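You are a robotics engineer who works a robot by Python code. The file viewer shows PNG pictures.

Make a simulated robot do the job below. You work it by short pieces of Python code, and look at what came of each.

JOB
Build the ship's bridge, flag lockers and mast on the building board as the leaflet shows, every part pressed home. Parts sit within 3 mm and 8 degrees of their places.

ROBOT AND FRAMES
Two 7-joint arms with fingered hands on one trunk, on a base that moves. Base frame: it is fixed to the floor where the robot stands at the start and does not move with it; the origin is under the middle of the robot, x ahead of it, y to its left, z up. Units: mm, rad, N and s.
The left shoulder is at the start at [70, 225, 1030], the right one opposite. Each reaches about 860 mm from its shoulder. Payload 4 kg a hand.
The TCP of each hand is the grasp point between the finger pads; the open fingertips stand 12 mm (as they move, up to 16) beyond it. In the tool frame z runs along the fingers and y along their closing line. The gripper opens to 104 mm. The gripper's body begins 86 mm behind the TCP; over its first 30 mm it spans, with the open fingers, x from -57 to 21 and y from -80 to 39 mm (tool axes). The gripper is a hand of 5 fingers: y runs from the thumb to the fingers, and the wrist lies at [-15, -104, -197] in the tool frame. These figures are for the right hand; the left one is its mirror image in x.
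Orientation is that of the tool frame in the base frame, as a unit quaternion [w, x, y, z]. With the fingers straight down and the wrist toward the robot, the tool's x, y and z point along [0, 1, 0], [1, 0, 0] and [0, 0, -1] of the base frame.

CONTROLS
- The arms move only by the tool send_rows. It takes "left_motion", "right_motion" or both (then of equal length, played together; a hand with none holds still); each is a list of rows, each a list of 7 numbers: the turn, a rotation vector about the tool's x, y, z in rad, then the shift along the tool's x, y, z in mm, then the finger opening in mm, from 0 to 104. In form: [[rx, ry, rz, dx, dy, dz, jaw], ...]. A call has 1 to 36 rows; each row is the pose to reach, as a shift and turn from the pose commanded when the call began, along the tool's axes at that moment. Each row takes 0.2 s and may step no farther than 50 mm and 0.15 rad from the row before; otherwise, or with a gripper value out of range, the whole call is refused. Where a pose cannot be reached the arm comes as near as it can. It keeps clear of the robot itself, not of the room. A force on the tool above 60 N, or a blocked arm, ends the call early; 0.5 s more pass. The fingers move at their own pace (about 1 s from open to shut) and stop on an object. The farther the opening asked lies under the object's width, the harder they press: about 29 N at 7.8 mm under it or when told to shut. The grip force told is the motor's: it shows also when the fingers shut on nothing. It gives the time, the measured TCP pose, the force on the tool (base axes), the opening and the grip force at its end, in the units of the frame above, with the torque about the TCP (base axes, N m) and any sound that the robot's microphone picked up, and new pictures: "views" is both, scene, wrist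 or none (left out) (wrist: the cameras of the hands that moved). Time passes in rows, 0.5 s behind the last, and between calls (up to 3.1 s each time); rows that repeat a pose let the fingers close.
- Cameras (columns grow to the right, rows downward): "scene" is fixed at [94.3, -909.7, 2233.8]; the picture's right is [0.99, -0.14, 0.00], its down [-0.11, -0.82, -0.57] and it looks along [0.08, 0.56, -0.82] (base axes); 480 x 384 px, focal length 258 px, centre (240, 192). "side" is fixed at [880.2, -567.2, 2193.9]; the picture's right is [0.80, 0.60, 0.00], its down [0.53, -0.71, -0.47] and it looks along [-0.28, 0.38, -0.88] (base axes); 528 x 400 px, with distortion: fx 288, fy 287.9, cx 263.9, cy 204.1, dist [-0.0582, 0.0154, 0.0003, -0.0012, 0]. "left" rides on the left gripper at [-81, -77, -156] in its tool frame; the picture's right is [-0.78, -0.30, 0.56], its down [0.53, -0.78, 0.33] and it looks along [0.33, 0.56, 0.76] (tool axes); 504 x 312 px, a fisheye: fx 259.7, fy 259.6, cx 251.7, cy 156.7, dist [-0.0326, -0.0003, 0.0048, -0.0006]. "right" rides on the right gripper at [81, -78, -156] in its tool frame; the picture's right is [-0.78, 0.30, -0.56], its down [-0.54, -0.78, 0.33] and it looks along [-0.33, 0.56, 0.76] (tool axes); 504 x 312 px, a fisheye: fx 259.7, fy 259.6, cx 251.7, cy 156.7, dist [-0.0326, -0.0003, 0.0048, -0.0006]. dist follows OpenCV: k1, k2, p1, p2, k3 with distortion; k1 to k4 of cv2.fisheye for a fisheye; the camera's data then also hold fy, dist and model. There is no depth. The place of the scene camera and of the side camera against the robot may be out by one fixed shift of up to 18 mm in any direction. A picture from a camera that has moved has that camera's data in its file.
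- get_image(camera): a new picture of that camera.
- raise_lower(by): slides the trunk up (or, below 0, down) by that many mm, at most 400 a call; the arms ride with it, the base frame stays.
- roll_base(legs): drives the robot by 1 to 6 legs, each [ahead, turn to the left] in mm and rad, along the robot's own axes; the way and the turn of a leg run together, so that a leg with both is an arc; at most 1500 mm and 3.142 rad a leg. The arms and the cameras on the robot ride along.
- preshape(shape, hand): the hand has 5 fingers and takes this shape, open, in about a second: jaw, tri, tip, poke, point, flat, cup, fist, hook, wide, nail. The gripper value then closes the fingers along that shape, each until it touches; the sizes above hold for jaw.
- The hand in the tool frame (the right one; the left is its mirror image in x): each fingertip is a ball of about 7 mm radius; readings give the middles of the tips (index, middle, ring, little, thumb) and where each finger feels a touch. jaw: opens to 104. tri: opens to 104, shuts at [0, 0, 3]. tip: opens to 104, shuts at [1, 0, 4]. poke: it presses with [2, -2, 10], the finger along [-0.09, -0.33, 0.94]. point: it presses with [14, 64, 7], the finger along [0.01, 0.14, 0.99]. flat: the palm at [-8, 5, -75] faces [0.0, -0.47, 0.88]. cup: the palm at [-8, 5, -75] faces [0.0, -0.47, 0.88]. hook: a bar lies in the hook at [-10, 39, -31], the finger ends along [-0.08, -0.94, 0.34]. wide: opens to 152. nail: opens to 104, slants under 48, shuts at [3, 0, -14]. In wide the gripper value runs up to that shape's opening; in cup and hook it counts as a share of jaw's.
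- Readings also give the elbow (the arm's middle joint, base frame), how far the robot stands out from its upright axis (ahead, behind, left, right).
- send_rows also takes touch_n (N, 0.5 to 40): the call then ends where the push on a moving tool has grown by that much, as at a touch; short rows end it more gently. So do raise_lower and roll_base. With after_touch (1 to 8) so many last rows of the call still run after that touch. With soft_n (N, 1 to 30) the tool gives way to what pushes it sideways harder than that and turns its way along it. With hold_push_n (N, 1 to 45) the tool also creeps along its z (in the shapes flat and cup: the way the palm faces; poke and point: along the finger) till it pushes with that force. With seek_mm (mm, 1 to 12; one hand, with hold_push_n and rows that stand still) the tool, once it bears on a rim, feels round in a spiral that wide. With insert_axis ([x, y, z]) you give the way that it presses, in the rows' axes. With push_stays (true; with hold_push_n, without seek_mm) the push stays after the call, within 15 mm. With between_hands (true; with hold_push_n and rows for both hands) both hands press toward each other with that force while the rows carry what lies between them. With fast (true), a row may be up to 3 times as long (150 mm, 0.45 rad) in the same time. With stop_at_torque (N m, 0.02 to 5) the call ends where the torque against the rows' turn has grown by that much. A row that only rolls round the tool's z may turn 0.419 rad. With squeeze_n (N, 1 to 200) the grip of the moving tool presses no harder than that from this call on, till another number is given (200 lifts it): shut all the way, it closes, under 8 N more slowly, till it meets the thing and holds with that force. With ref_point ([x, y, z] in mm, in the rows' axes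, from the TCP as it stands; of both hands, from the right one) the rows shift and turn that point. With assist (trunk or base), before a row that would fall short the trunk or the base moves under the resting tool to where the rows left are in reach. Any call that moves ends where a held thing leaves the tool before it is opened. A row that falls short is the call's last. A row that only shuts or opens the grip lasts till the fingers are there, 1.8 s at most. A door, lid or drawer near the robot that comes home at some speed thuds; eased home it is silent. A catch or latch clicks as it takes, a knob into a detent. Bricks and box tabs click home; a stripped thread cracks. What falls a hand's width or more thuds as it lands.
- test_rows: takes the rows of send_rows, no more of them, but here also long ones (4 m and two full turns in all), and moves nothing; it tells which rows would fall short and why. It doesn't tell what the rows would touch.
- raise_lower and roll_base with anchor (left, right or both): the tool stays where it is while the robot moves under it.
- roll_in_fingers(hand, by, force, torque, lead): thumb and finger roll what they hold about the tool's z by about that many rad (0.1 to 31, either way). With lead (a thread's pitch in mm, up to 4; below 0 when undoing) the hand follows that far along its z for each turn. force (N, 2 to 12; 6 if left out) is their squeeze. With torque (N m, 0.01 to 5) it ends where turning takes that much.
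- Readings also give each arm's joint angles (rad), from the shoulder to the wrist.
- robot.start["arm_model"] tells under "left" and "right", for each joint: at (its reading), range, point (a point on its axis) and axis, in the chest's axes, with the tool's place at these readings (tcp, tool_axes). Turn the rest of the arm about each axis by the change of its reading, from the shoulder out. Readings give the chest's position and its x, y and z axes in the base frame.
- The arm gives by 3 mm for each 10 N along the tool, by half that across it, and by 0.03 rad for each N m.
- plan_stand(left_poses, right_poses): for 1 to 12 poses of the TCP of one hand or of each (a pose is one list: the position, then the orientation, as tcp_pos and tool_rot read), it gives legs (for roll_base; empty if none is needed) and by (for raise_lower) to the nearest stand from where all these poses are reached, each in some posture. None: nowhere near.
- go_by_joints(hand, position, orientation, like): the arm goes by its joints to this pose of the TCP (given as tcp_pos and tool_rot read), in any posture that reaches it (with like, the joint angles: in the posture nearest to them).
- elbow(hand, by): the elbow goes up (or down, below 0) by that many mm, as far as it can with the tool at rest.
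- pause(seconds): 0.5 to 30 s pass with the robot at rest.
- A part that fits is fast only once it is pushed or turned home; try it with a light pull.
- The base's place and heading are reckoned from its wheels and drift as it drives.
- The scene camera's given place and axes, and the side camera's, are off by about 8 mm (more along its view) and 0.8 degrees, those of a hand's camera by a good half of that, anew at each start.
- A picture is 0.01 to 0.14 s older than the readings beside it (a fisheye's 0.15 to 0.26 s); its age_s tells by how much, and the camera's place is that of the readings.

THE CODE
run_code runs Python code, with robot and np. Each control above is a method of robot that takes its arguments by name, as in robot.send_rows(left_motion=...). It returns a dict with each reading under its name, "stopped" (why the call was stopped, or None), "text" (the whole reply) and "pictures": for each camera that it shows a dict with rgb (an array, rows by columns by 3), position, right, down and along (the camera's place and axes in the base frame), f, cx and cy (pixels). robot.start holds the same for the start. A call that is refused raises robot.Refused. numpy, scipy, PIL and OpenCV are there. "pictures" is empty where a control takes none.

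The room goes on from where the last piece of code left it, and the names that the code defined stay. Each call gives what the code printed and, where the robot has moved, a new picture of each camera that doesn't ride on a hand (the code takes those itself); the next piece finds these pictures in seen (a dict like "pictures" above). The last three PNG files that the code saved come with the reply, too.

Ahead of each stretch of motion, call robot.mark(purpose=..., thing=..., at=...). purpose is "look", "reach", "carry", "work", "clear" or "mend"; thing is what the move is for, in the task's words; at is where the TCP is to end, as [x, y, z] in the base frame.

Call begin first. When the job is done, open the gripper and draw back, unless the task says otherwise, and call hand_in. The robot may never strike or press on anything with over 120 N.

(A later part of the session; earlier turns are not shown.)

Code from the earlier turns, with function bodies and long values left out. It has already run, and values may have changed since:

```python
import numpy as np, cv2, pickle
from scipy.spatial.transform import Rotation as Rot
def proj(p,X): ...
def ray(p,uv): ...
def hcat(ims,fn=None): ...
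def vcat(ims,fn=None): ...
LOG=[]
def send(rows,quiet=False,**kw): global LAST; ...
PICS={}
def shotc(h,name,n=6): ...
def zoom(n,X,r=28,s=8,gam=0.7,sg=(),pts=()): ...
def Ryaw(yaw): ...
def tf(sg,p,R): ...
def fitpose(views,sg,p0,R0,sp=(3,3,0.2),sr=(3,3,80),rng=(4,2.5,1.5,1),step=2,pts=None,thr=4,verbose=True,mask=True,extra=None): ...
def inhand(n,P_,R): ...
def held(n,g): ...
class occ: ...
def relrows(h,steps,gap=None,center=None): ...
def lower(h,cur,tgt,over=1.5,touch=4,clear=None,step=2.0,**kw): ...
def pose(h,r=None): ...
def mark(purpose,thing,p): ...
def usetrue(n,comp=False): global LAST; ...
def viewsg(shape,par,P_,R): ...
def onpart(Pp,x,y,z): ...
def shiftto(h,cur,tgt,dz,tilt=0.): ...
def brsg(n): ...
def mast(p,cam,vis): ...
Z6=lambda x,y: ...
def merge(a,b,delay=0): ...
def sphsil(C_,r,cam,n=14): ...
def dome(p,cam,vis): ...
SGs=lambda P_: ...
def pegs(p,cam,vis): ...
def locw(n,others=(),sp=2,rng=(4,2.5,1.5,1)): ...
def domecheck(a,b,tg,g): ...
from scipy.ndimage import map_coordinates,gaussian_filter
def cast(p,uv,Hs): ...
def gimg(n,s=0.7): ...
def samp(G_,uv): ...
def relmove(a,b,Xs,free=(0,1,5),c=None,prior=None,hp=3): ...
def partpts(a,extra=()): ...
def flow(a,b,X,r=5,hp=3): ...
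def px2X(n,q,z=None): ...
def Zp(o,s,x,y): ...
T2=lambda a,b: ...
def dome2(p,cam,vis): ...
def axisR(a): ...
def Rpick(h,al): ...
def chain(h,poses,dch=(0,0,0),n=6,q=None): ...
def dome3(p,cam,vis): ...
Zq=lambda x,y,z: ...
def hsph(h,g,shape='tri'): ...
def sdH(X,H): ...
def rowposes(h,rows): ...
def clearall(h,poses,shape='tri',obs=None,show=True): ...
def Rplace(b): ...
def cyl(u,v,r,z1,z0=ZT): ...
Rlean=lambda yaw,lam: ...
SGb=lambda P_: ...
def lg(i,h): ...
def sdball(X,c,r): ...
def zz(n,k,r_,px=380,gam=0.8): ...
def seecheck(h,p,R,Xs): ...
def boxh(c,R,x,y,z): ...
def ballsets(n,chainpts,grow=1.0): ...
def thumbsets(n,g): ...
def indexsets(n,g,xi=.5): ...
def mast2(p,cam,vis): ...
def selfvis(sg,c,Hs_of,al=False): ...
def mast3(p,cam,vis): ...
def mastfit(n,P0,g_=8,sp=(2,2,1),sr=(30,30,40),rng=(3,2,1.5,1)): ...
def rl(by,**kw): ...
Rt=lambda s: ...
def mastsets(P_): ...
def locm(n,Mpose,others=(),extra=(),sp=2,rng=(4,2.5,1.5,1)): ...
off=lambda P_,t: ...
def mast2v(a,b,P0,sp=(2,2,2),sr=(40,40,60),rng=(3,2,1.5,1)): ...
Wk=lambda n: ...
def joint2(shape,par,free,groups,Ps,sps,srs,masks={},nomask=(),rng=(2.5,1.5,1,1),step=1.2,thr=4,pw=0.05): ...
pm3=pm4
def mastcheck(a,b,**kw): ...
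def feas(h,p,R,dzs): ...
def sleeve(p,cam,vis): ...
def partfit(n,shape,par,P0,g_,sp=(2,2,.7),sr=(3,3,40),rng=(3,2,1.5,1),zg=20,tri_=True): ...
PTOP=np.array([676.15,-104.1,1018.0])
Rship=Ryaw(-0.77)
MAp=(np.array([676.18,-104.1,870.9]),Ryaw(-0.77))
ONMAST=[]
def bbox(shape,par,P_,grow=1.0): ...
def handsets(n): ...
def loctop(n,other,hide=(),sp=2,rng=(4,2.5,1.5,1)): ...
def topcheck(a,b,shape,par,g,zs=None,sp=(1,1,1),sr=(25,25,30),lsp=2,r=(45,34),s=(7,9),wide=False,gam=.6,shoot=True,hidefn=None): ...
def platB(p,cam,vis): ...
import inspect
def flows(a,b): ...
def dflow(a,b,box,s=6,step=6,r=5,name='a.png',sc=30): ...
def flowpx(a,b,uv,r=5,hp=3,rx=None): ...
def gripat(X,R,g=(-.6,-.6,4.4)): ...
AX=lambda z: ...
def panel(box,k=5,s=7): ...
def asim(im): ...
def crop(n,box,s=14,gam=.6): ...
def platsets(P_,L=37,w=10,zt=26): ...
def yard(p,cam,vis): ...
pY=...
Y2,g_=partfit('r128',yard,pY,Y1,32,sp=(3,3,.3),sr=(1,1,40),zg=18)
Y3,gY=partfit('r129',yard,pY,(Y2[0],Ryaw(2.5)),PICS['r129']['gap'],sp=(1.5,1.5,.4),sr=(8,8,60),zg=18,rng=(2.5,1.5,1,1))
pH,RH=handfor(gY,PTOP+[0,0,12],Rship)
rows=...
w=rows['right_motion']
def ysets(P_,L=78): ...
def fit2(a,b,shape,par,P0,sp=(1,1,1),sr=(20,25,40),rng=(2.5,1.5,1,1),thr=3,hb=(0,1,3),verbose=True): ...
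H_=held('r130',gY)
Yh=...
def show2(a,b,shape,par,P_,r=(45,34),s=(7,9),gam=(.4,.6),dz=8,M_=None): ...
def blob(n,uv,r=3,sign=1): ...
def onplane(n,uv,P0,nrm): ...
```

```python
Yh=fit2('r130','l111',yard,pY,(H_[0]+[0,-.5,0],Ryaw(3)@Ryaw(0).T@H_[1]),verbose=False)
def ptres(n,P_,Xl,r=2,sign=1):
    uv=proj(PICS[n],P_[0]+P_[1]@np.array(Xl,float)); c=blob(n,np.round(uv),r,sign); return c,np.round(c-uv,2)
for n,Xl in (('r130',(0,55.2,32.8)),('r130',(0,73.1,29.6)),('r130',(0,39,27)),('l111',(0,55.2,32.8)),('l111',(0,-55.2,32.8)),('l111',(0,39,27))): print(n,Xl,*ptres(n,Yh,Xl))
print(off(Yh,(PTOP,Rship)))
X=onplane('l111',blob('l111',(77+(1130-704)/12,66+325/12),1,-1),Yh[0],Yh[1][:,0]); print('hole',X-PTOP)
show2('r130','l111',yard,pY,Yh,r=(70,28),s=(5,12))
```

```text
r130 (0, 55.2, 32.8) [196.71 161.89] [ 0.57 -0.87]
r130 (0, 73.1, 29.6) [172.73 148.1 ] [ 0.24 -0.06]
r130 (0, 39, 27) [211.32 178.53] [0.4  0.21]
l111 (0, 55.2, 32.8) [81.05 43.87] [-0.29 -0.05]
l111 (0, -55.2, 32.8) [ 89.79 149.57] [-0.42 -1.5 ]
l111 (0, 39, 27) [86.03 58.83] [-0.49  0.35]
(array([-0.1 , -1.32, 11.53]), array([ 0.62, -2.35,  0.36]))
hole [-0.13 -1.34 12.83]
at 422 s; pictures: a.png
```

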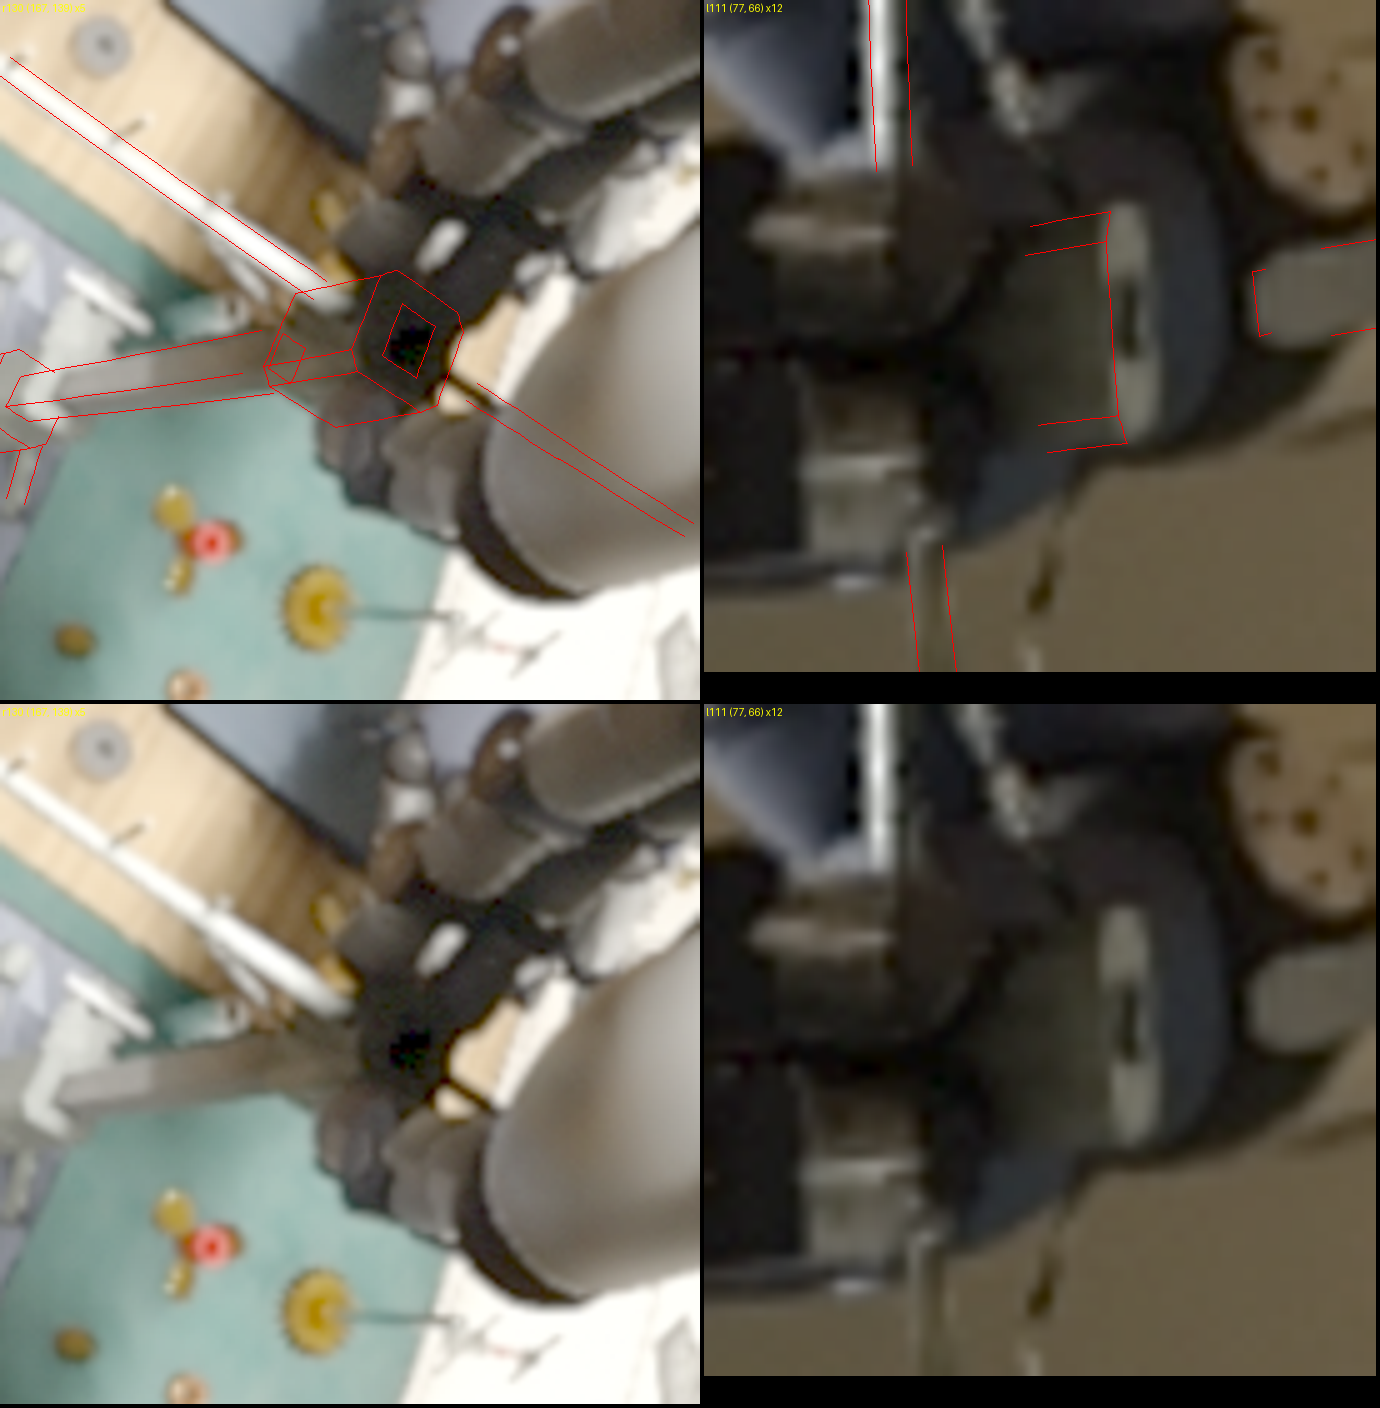

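```python
Yh=(Yh[0]+[0,-.22,0],Rot.from_rotvec(np.radians([-.65,0,0])).as_matrix()@Yh[1]); gY=inhand('r130',*Yh)
usetrue('r130')
r=shiftto('right',Yh,(PTOP,Rship),3,tilt=1)
def ycheck(a,b,g,par=None,L=78,sr=(6,20,25),r=(70,28),s=(5,12),shoot=True):
    par=pY if par is None else par
    if shoot: shotc('right',a,4); shotc('left',b,4)
    loctop(a,b,ysets(held(a,g),L)); H_=held(a,g); loctop(b,a,ysets(H_,L)); print('held',off(H_,(PTOP,Rship)))
    P_=fit2(a,b,yard,par,H_,sr=sr,rng=(2,1.5,1,1)); print('part to post top',off(P_,(PTOP,Rship)))
    with occ(a,*ysets(P_,L),*thumbsets(a,PICS[a]['gap']),*ONMAST):
        with occ(b,*ysets(P_,L),*handsets(a),*ONMAST): M_=fitpose([a,b],viewsg(mast3,pm3,*MAp),*MAp,sp=(.5,.5,.5),sr=(10,10,10),rng=(2,1.5,1),step=1.2,mask=False,verbose=False)
    zc=P_[0][2]-MAp[0][2]; print('post seen at that height',np.round(onpart(M_,0,0,zc)-onpart(MAp,0,0,zc),2),'tilt',off(M_,MAp)[1])
    show2(a,b,yard,par,P_,r=r,s=s,M_=M_); return P_
Yh=ycheck('r131','l112',gY)
```

```text
true r130 [ 675.14 -103.49 1052.47] [90.9  -0.08 -7.36]
shift [ 0.1   1.54 -8.53] turn [ 0.03  2.35 -0.38]
t 422.9 stopped  
  right T [ 678.55 -102.1  1044.8 ] ypr [90.47 -0.56 -5.17] F [-0.02  0.32  0.5 ] Fm [ 0.04 -0.04 -0.11] gap 11.7 grip 6.0 q [0.901, 0.353, -1.059, 2.203, 1.087, -1.44, -0.063] 
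   touch [[7.2, 6.7, 4.9], [-6.1, 6.6, 4.9], None, None, [0.1, -10.6, 2.5]]
loc r131 leaf 2 screws 5 edges 273 0.19 shift [-1.18 -0.49 -0.21] [ 0.16 -0.18 -1.84] tcp true [ 677.4  -101.56 1043.81] read [ 678.55 -102.1  1044.8 ] [ 678.41 -100.91 1043.98]
loc l112 leaf 4 screws 8 edges 257 0.2 shift [-1.42  0.03  1.69] [ 4.56 -1.39  0.57] tcp true [772.98 -12.35 925.29] read [774.28 -13.29 925.1 ] [774.22 -12.68 924.24]
held (array([1.28, 0.55, 2.85]), array([ 0.39, -0.18, -0.08]))
pose [ 676.52 -103.81 1021.59] ypr [-0.16  0.92  0.34] d [-0.9  -0.26  0.75 -0.74 19.13 11.92] sd [0.08 0.1  0.06 4.11 1.33 1.38] [(335, 0.35), (223, 0.3)]
part to post top (array([0.37, 0.29, 3.59]), array([0.35, 0.91, 0.6 ]))
post seen at that height [ 0.08 -0.09 -0.34] tilt [ 0.09  0.04 -0.49]
at 423 s; pictures: scene, side, a.png
```

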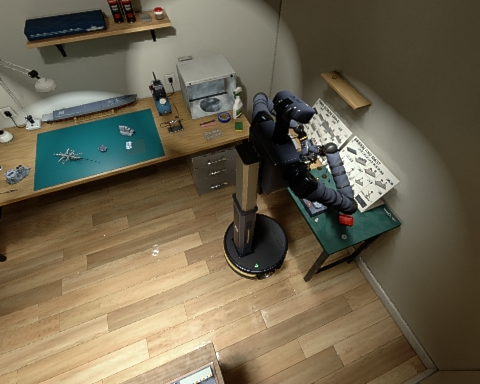

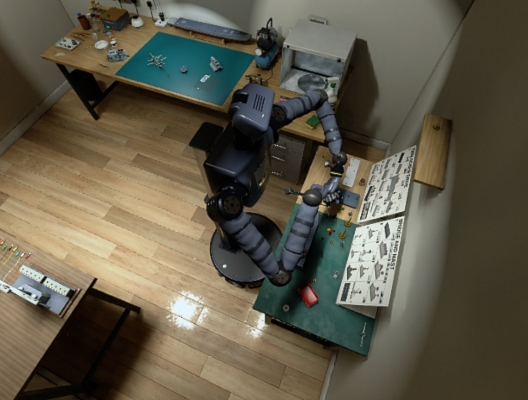

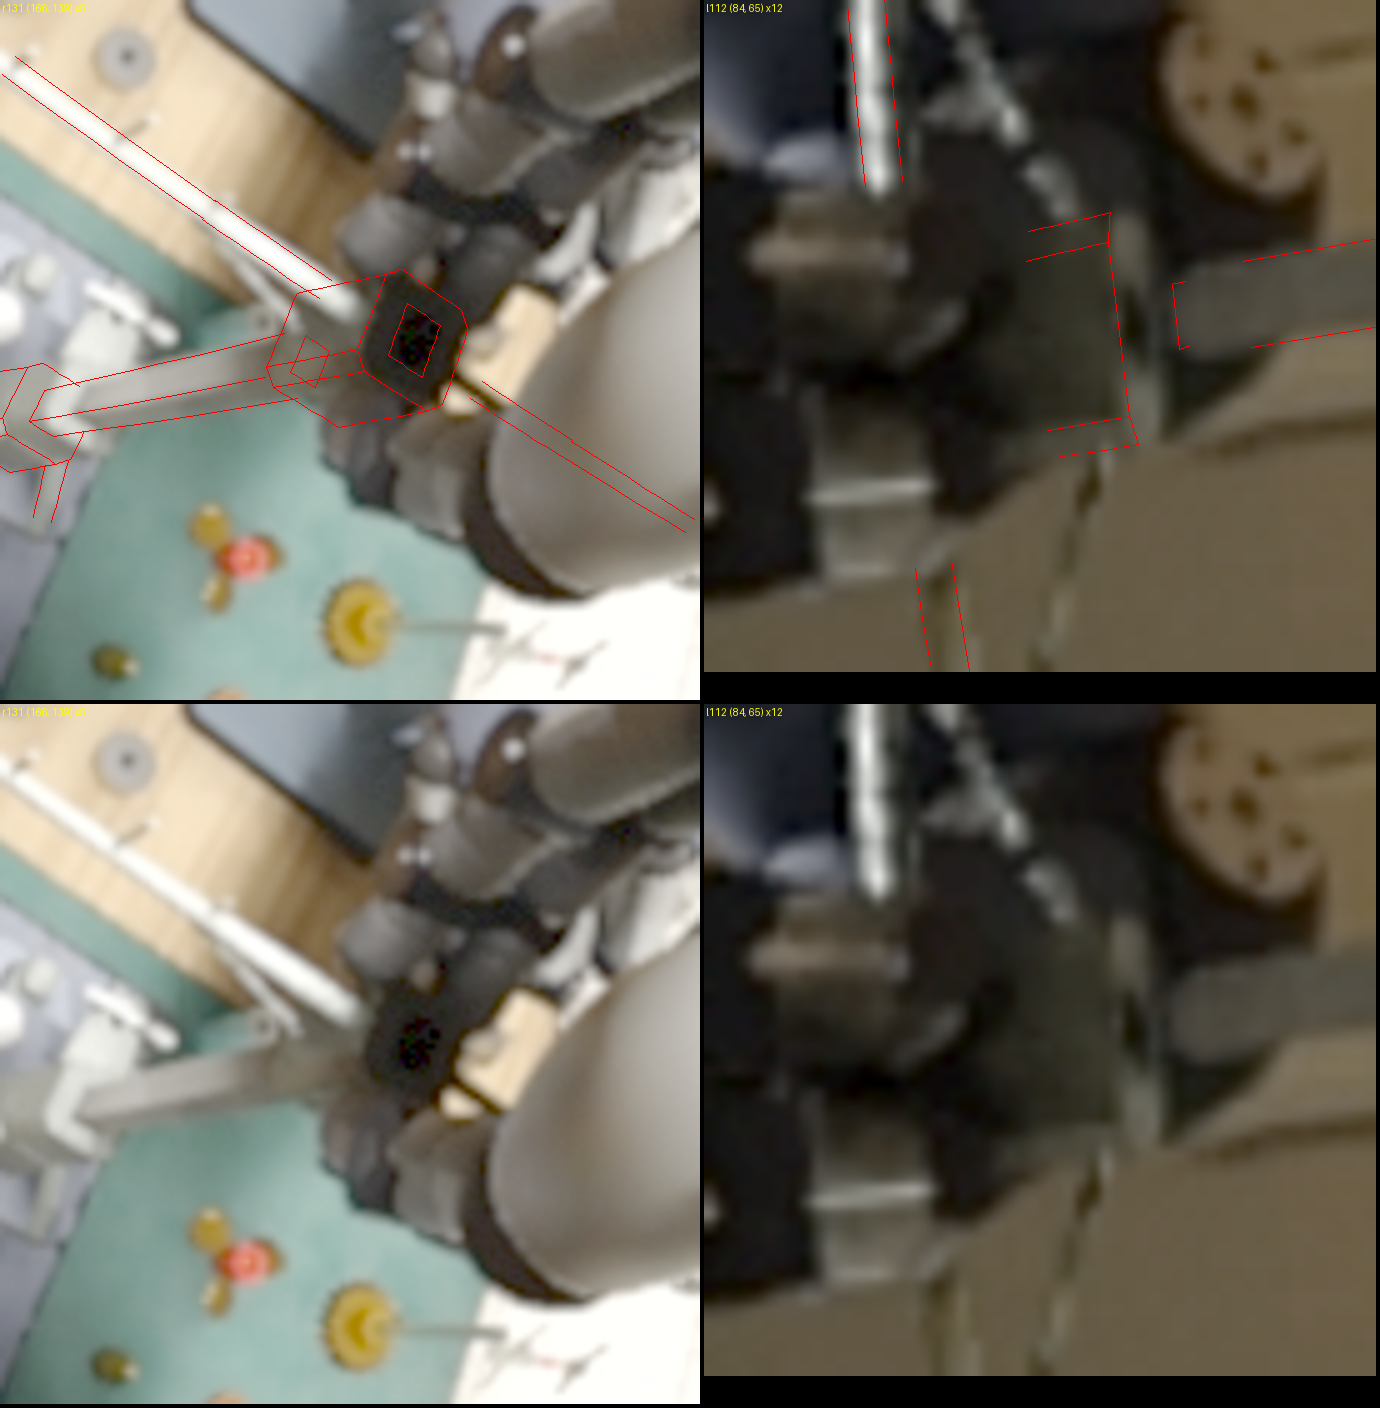

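```python
usetrue('r131'); gY=inhand('r131',*Yh)
mark('carry','long yard',pose('right')[0]+[0,0,-92])
Rt_=Rot.from_rotvec(np.radians([0,-.45,-.3])).as_matrix()@Yh[1]
r=lower('right',Yh,(PTOP+[0.0,-0.05,0],Rt_),over=20,touch=1.6,clear=1.6,step=2.2)
Yh=ycheck('r132','l113',gY)
```

```text
true r131 [ 677.4  -101.56 1043.81] [90.45 -0.53 -5.2 ]
shift [-0.37 -0.34 -3.59] turn [-0.   -0.45 -0.3 ]
t 425.6 stopped  
  right T [ 678.2  -103.35 1022.2 ] ypr [90.47 -0.55 -5.28] F [0.16 1.72 0.5 ] Fm  gap 11.7 grip 6.3 q [0.857, 0.372, -1.091, 2.189, 1.042, -1.396, -0.096] 
   touch [[6.6, 7.4, 5.2], [-5.9, 6.1, 4.0], None, None, [-0.1, -11.1, 3.0]]
loc r132 leaf 2 screws 4 edges 269 0.19 shift [-0.52  0.36  2.51] [-2.36  0.49 -2.32] tcp true [ 677.8  -101.41 1023.06] read [ 678.2  -103.35 1022.2 ] [ 678.22 -101.19 1020.79]
loc l113 leaf 4 screws 8 edges 235 0.2 shift [-1.79  0.04  1.58] [ 4.07 -4.19  0.05] tcp true [772.7  -12.32 925.54] read [774.3  -13.19 925.  ] [774.25 -12.58 924.26]
held (array([  0.81,   0.38, -17.16]), array([0.21, 0.84, 0.57]))
pose [ 677.07 -103.69 1001.04] ypr [ 0.09  0.57 -0.13] d [ 0.11  0.03  0.2  -5.87 -4.76  5.1 ] sd [0.07 0.09 0.05 4.18 1.21 1.33] [(298, 0.22), (230, 0.39)]
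part to post top (array([  0.92,   0.41, -16.96]), array([-0.13,  0.57,  0.86]))
post seen at that height [ 0.2  -0.05 -0.45] tilt [0.2  0.04 0.28]
at 426 s; pictures: scene, side, a.png
```

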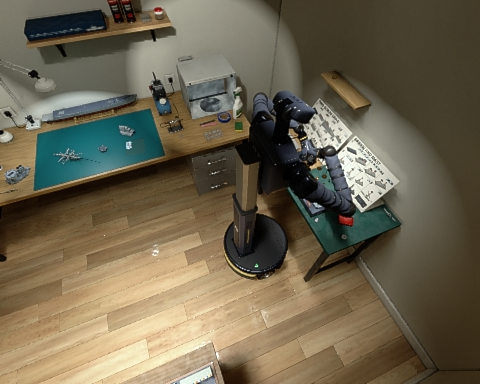

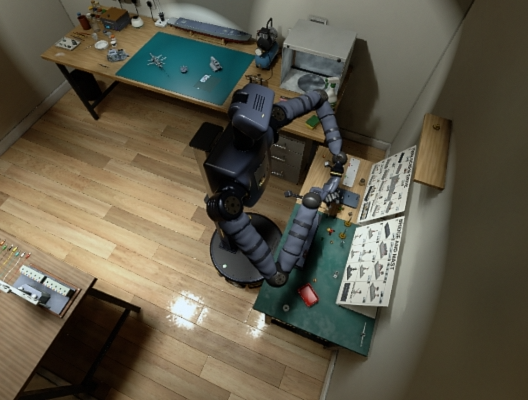

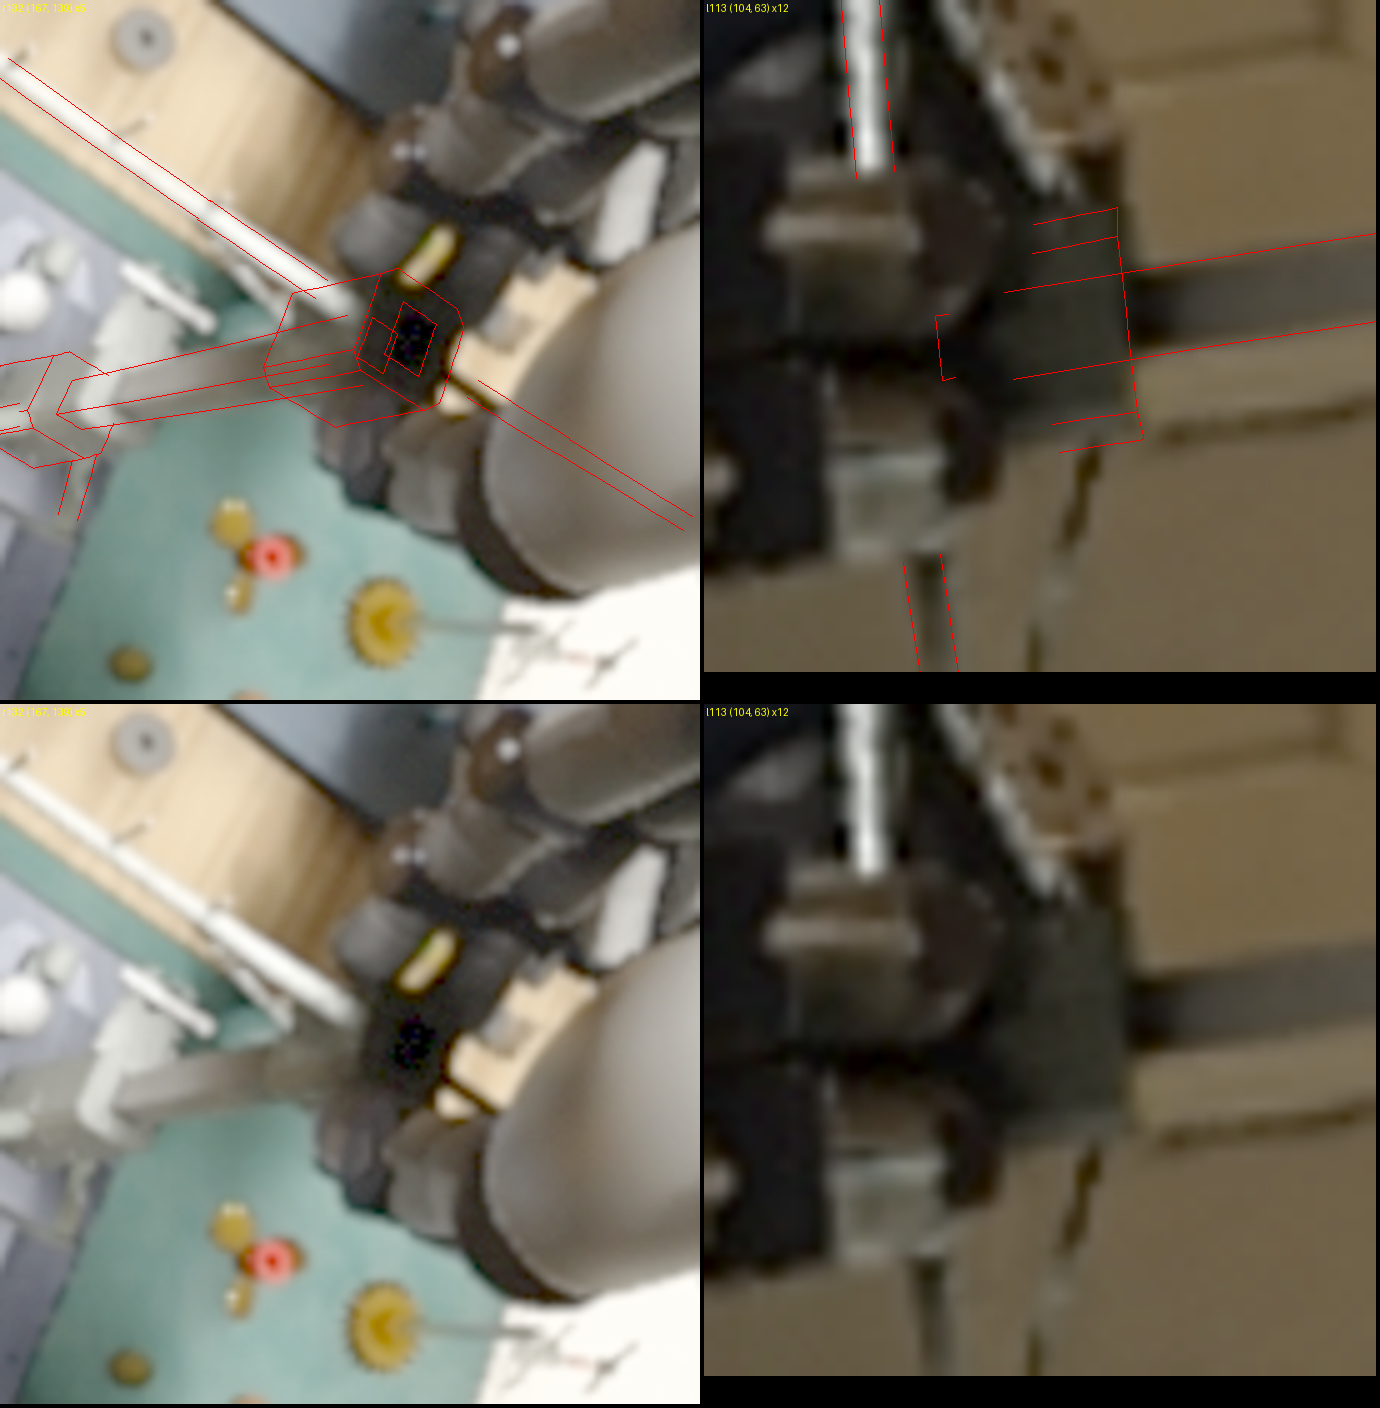

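```python
usetrue('r132'); gY=inhand('r132',*Yh)
YS=(AX(929.4)+[0,.1,0],Rship)
r=lower('right',Yh,(YS[0]+[0,0,5],Rot.from_rotvec(np.radians([0,-.4,-.6])).as_matrix()@Yh[1]),over=0,touch=2.2,clear=2.5,step=3.5)
Yh=ycheck('r133','l114',gY); print(off(Yh,YS))
```

```text
true r132 [ 677.8  -101.41 1023.06] [90.42 -0.39 -5.27]
shift [ -0.87  -0.41 -66.64] turn [-0.  -0.4 -0.6]
t 430.2 stopped  
  right T [ 677.99 -102.98  954.6 ] ypr [90.01 -0.41 -5.61] F [-0.1  -0.39  0.4 ] Fm  gap 13.3 grip 5.7 q [0.738, 0.414, -1.178, 2.128, 0.908, -1.264, -0.178] 
   touch [[7.1, 7.5, 3.8], [-6.3, 7.7, 3.9], None, None, [0.3, -10.6, 2.7]]
loc r133 leaf 1 screws 3 edges 235 0.17 shift [-0.17 -1.65  2.69] [-0.21  1.2  -1.29] tcp true [ 677.64 -102.43  956.96] read [ 677.99 -102.98  954.6 ] [ 677.88 -100.61  954.41]
loc l114 leaf 4 screws 8 edges 192 0.21 shift [-1.11  0.17  1.25] [ 3.06 -0.31  0.2 ] tcp true [773.17 -12.32 925.01] read [774.28 -13.29 925.1 ] [774.22 -12.68 924.24]
held (array([  0.88,  -0.61, -83.06]), array([-0.16,  0.18,  0.32]))
pose [ 676.7  -103.69  934.47] ypr [-1.15  1.13 -0.21] d [ -0.33   1.01  -0.47  -0.64  16.59 -12.35] sd [0.07 0.09 0.05 4.21 1.14 1.2 ] [(330, 0.28), (222, 0.41)]
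part to post top (array([  0.55,   0.41, -83.53]), array([-0.19,  1.13, -0.38]))
post seen at that height [ 0.69  0.52 -0.53] tilt [-0.22  0.17  0.24]
(array([0.5 , 0.41, 5.07]), array([-0.19,  1.13, -0.38]))
at 430 s; pictures: scene, side, a.png
```

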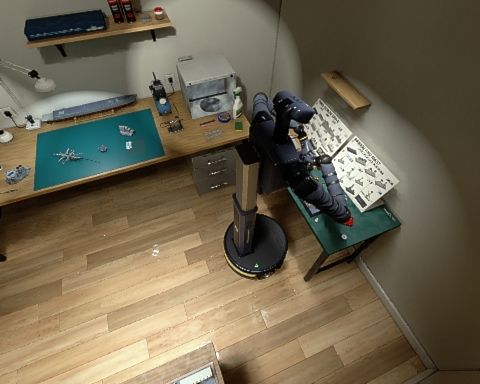

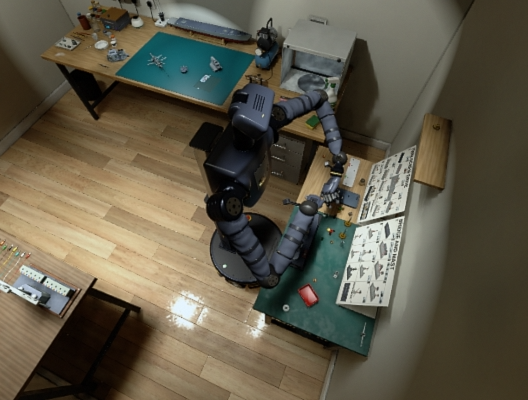

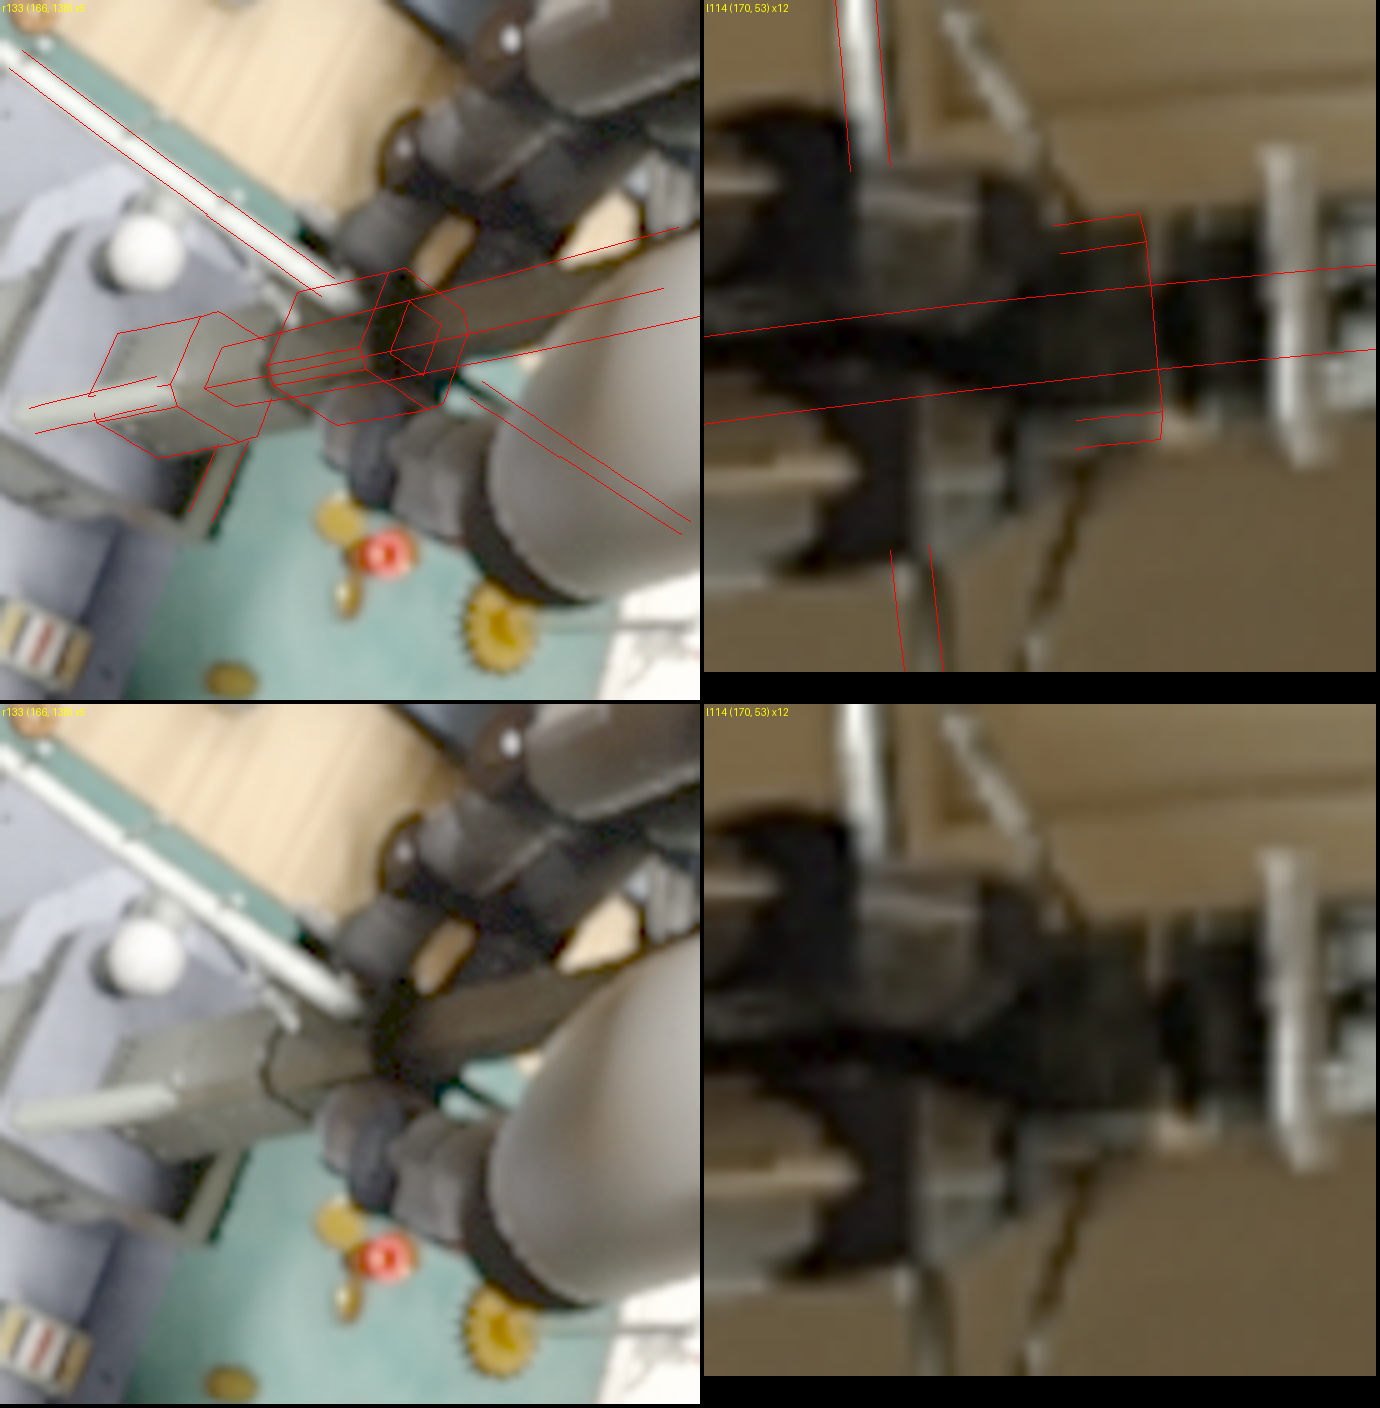

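```python
usetrue('r133')
mark('work','long yard',pose('right')[0]+[0,0,-6])
zs=[1.5,3,4]+list(np.arange(4.7,11.5,.65))
r=send(relrows('right',[([-.35,-.3,-z],np.radians([0,-.5,0])) for z in zs],center=Yh[0]),touch_n=4.2)
shotc('left','l115',4); shotc('right','r134',4)
vcat([hcat([crop(n,(165,45,265,115),7,.5) for n in ('l114','l115')]),hcat([crop(n,(170,160,270,240),7,.6) for n in ('r133','r134')])],'a.png')
```

```text
true r133 [ 677.64 -102.43  956.96] [89.88 -0.36 -5.66]
t 431.6 stopped stopped in row 4 (right hand): the force on the tool changed by as much as was asked; the  
  right T [ 675.72 -103.71  952.  ] ypr [90.02 -0.54 -6.32] F [ 0.5  -1.59  1.5 ] Fm  gap 13.5 grip 6.3 q [0.728, 0.419, -1.185, 2.133, 0.888, -1.251, -0.18] 
   touch [[7.7, 8.4, 4.4], [-6.8, 8.2, 4.0], None, None, [0.4, -9.6, 3.3]]
at 432 s; pictures: scene, side, a.png
```

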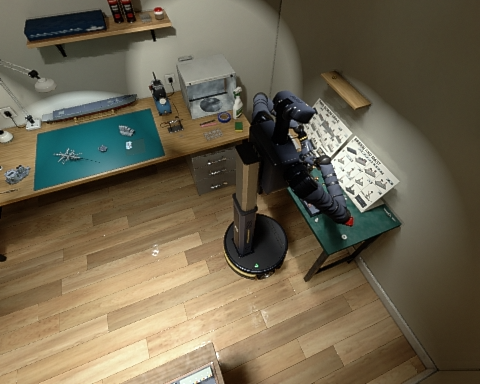

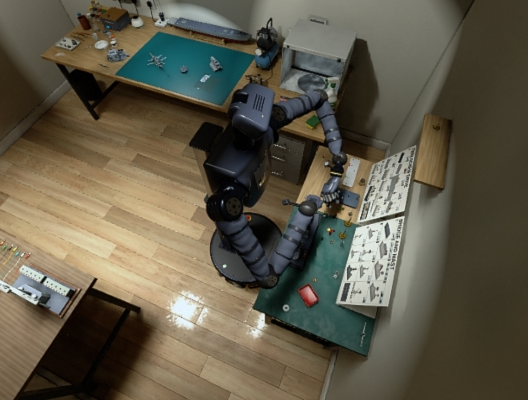

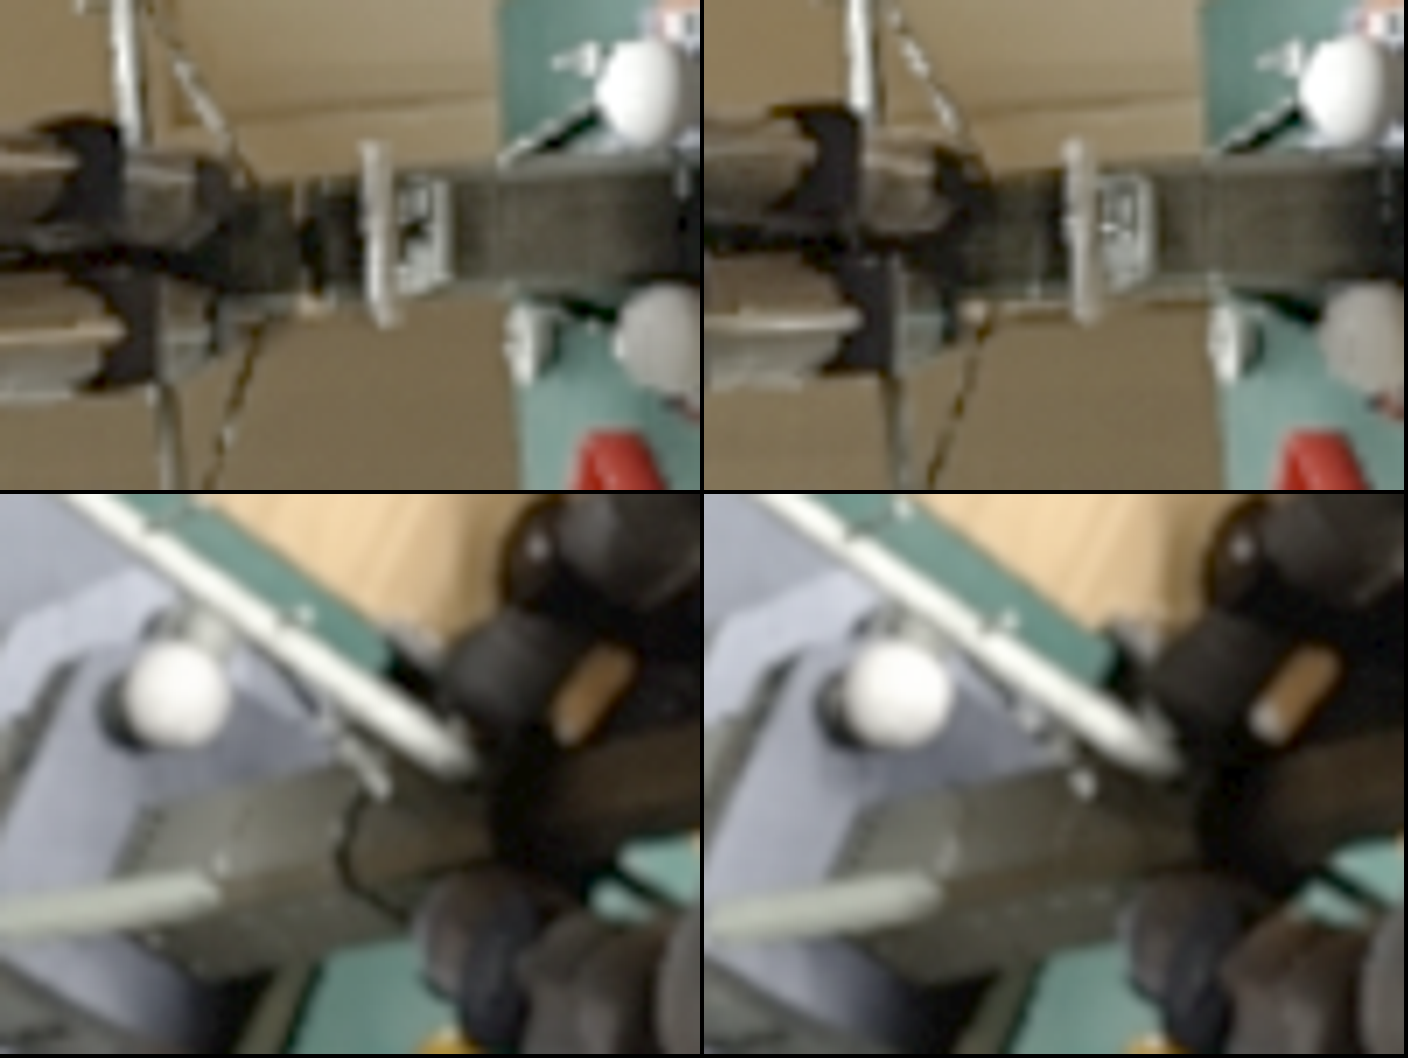

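```python
p0,R0=pose('right'); ax=(R0.T@np.array([0,0,-1.])).tolist()
rows=relrows('right',[([.5,-.4,0],None)]*10)
r=send(rows,hold_push_n=4.5,insert_axis=ax)
print([l for l in LOG[-1].split('\n') if not l.startswith(('left_','right_','chest','robot','stands','trunk'))])
```

```text
t 433.9 stopped  
  right T [ 677.09 -104.39  951.5 ] ypr [90.03 -0.66 -6.33] F [1.03 0.34 4.7 ] Fm [0.63 0.46 4.31] gap 13.6 grip 5.9 q [0.726, 0.422, -1.183, 2.133, 0.89, -1.246, -0.185] 
   touch [[7.5, 7.8, 4.4], [-6.4, 8.4, 3.4], None, None, [-0.2, -9.9, 3.0]]
['time: 433.9', "right joints allow a turn about the tool's z of: [1.92, -3.491]"]
at 434 s; pictures: scene, side
```

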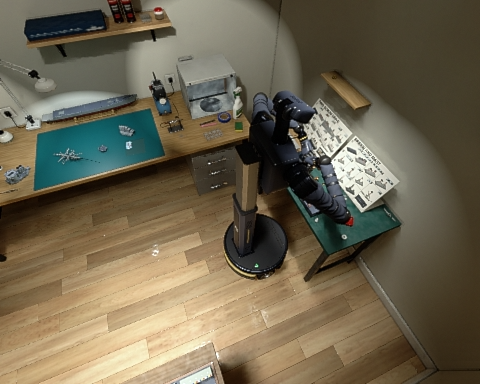

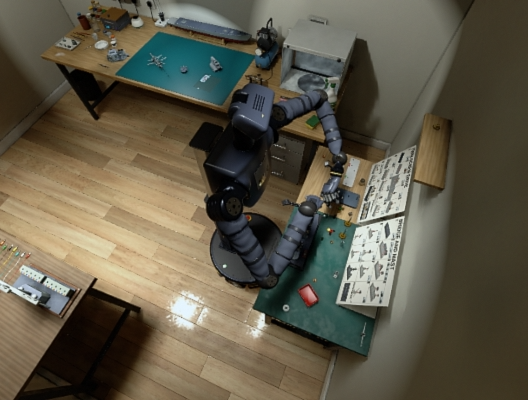

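```python
shotc('left','l116',4); shotc('right','r135',4)
mark('clear','long yard',pose('right')[0])
r=send({'right_motion':[[0,0,0,0,0,0,34]]*2})
shotc('left','l117',4); shotc('right','r136',4)
vcat([hcat([crop(n,(165,5,265,160),5,.5) for n in ('l116','l117')]),hcat([crop(n,(150,130,270,240),5,.6) for n in ('r135','r136')])],'a.png')
```

```text
t 436.5 stopped  
  right T [ 677.17 -104.11  951.8 ] ypr [90.01 -0.42 -6.42] F [-0.37 -0.21  0.  ] Fm [-0.08  0.03  0.36] gap 33.9 grip 0.1 q [0.728, 0.421, -1.185, 2.133, 0.888, -1.25, -0.182] 
   touch None
at 436 s; pictures: scene, side, a.png
```

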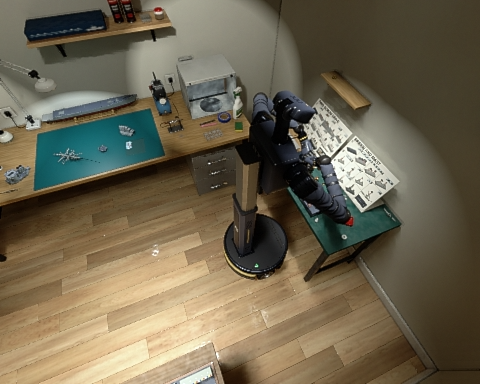

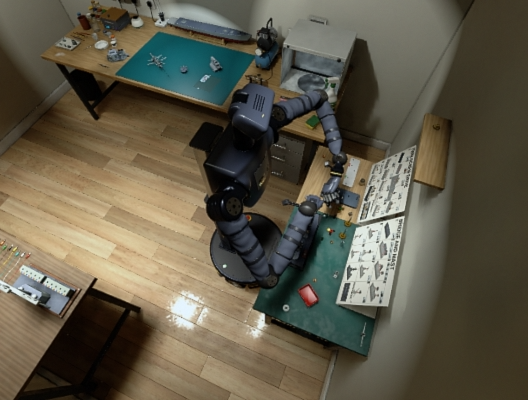

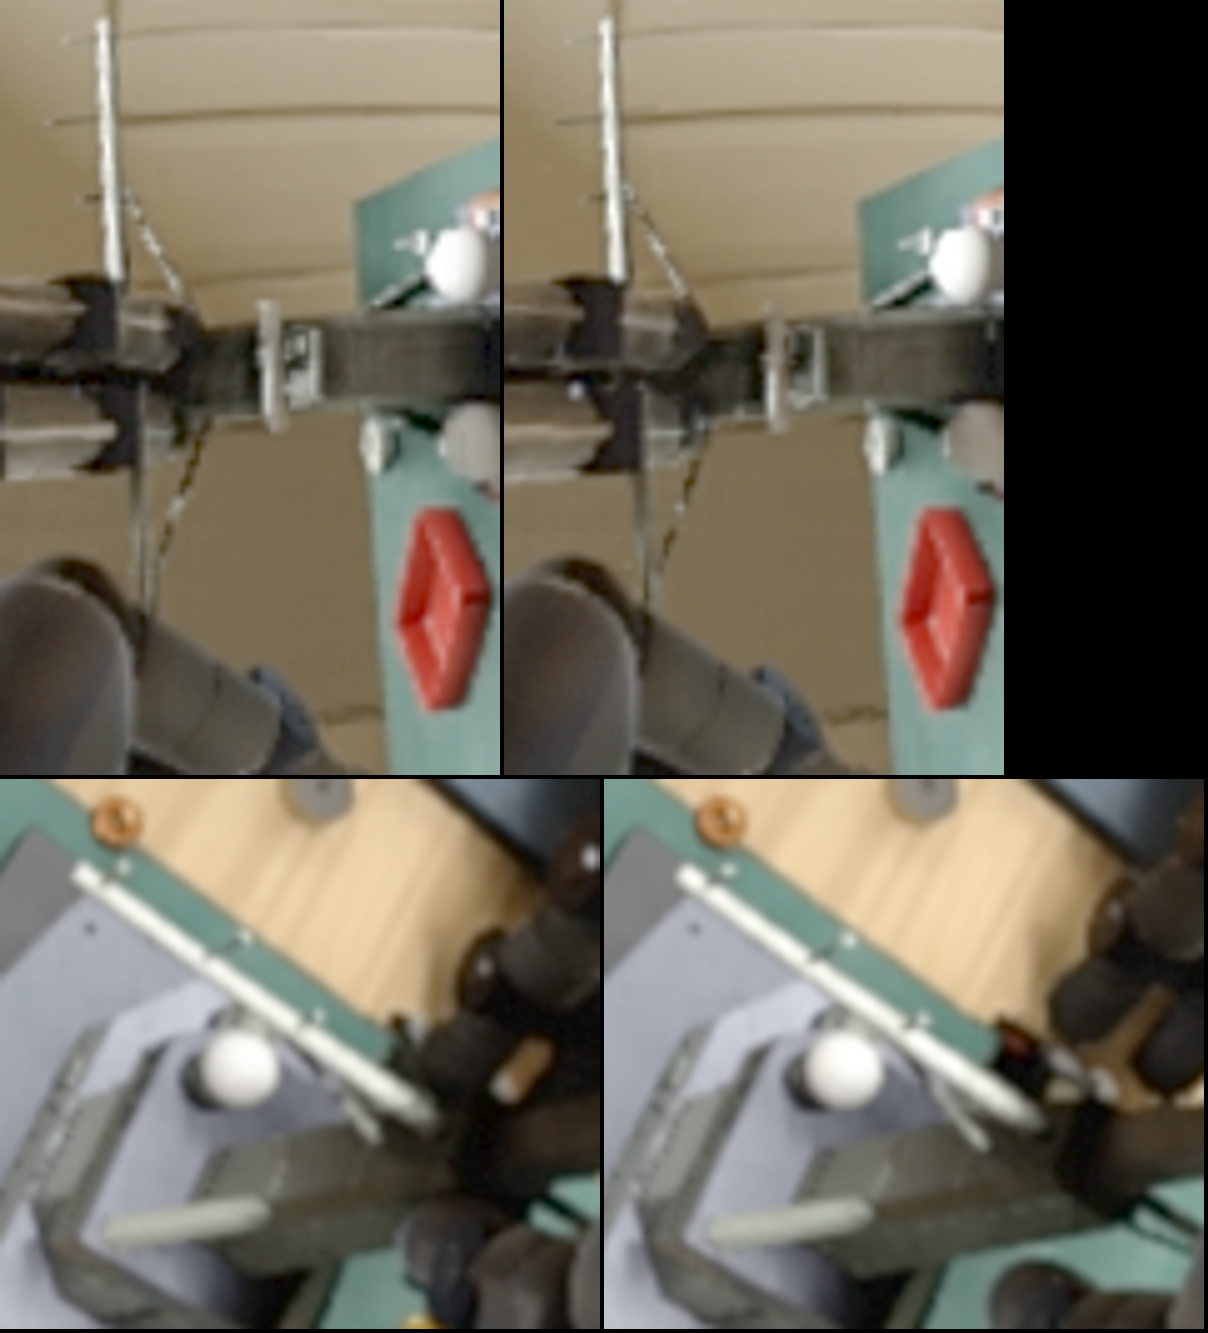

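```python
for n in ('l115','l116','l117'):
    for k in ('position','right','down','along'): PICS[n][k]=PICS['l114'][k].copy()
Q={'bar top':(219,67,3,3),'bar bot':(221,90,3,3),'plat':(226,78,8,4),'junction':(237,78,10,3),'collar':(250,78,11,6),'domeP':(257,58,7,7),'win':(284,74,18,3),'ovalS':(303,90,6,6),'lamp':(324,74,7,7),'tray':(252,125,10,10)}
for b in ('l115','l116','l117','l113','l112','l111'):
    print(b,' '.join('%s %s'%(k,flowpx('l114',b,v[:2],v[2],3,v[3])[0]) for k,v in Q.items()))
vcat([hcat([crop(n,(205,58,253,98),14,.55) for n in ns]) for ns in (('l113','l114'),('l115','l117'))],'a.png')
crop('l117',(190,20,360,140),8,.6).save('b.png')
```

```text
l115 bar top [ 0.09 -0.68] bar bot [-0.34 -0.63] plat [-0.24 -1.07] junction [ 0.11 -0.82] collar [-0.03 -0.66] domeP [-0.08 -0.32] win [-0.15 -0.16] ovalS [-0.15 -0.05] lamp [-0.06 -0.22] tray [-0.12  0.1 ]
l116 bar top [ 0.16 -0.32] bar bot [ 0.08 -0.5 ] plat [ 0.01 -0.28] junction [-0.03 -0.29] collar [ 0.35 -0.24] domeP [0.12 0.04] win [-0.    0.08] ovalS [0.08 0.09] lamp [-0.01  0.16] tray [0.03 0.22]
l117 bar top [1.01 0.17] bar bot [-0.34 -0.33] plat [ 0.41 -0.75] junction [ 0.12 -0.38] collar [ 0.17 -0.26] domeP [ 0.01 -0.1 ] win [ 0.   -0.09] ovalS [ 0.   -0.05] lamp [ 0.09 -0.13] tray [-0.02  0.06]
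l113 bar top [-0.47  1.51] bar bot [-0.56 -0.11] plat [-0.96 -0.16] junction [0.02 0.22] collar [-0.1  -0.18] domeP [-0.03 -0.01] win [-0.19  0.13] ovalS [-0.03  0.03] lamp [-0.05 -0.09] tray [ 0.01 -0.16]
l112 bar top [-0.37  0.  ] bar bot [-0.5  -0.13] plat [-0.67  0.13] junction [ 0.26 -0.01] collar [-0.69 -0.17] domeP [ 0.06 -0.06] win [-0.03  0.13] ovalS [0.04 0.01] lamp [-0.02  0.06] tray [-0.08 -0.03]
l111 bar top [-0.25 -0.43] bar bot [-0.48 -0.1 ] plat [-0.64  0.15] junction [0.23 0.03] collar [-0.76 -0.16] domeP [ 0.09 -0.08] win [0.02 0.15] ovalS [-0.05  0.15] lamp [-0.02  0.07] tray [-0.08 -0.04]
at 436 s; pictures: a.png, b.png
```

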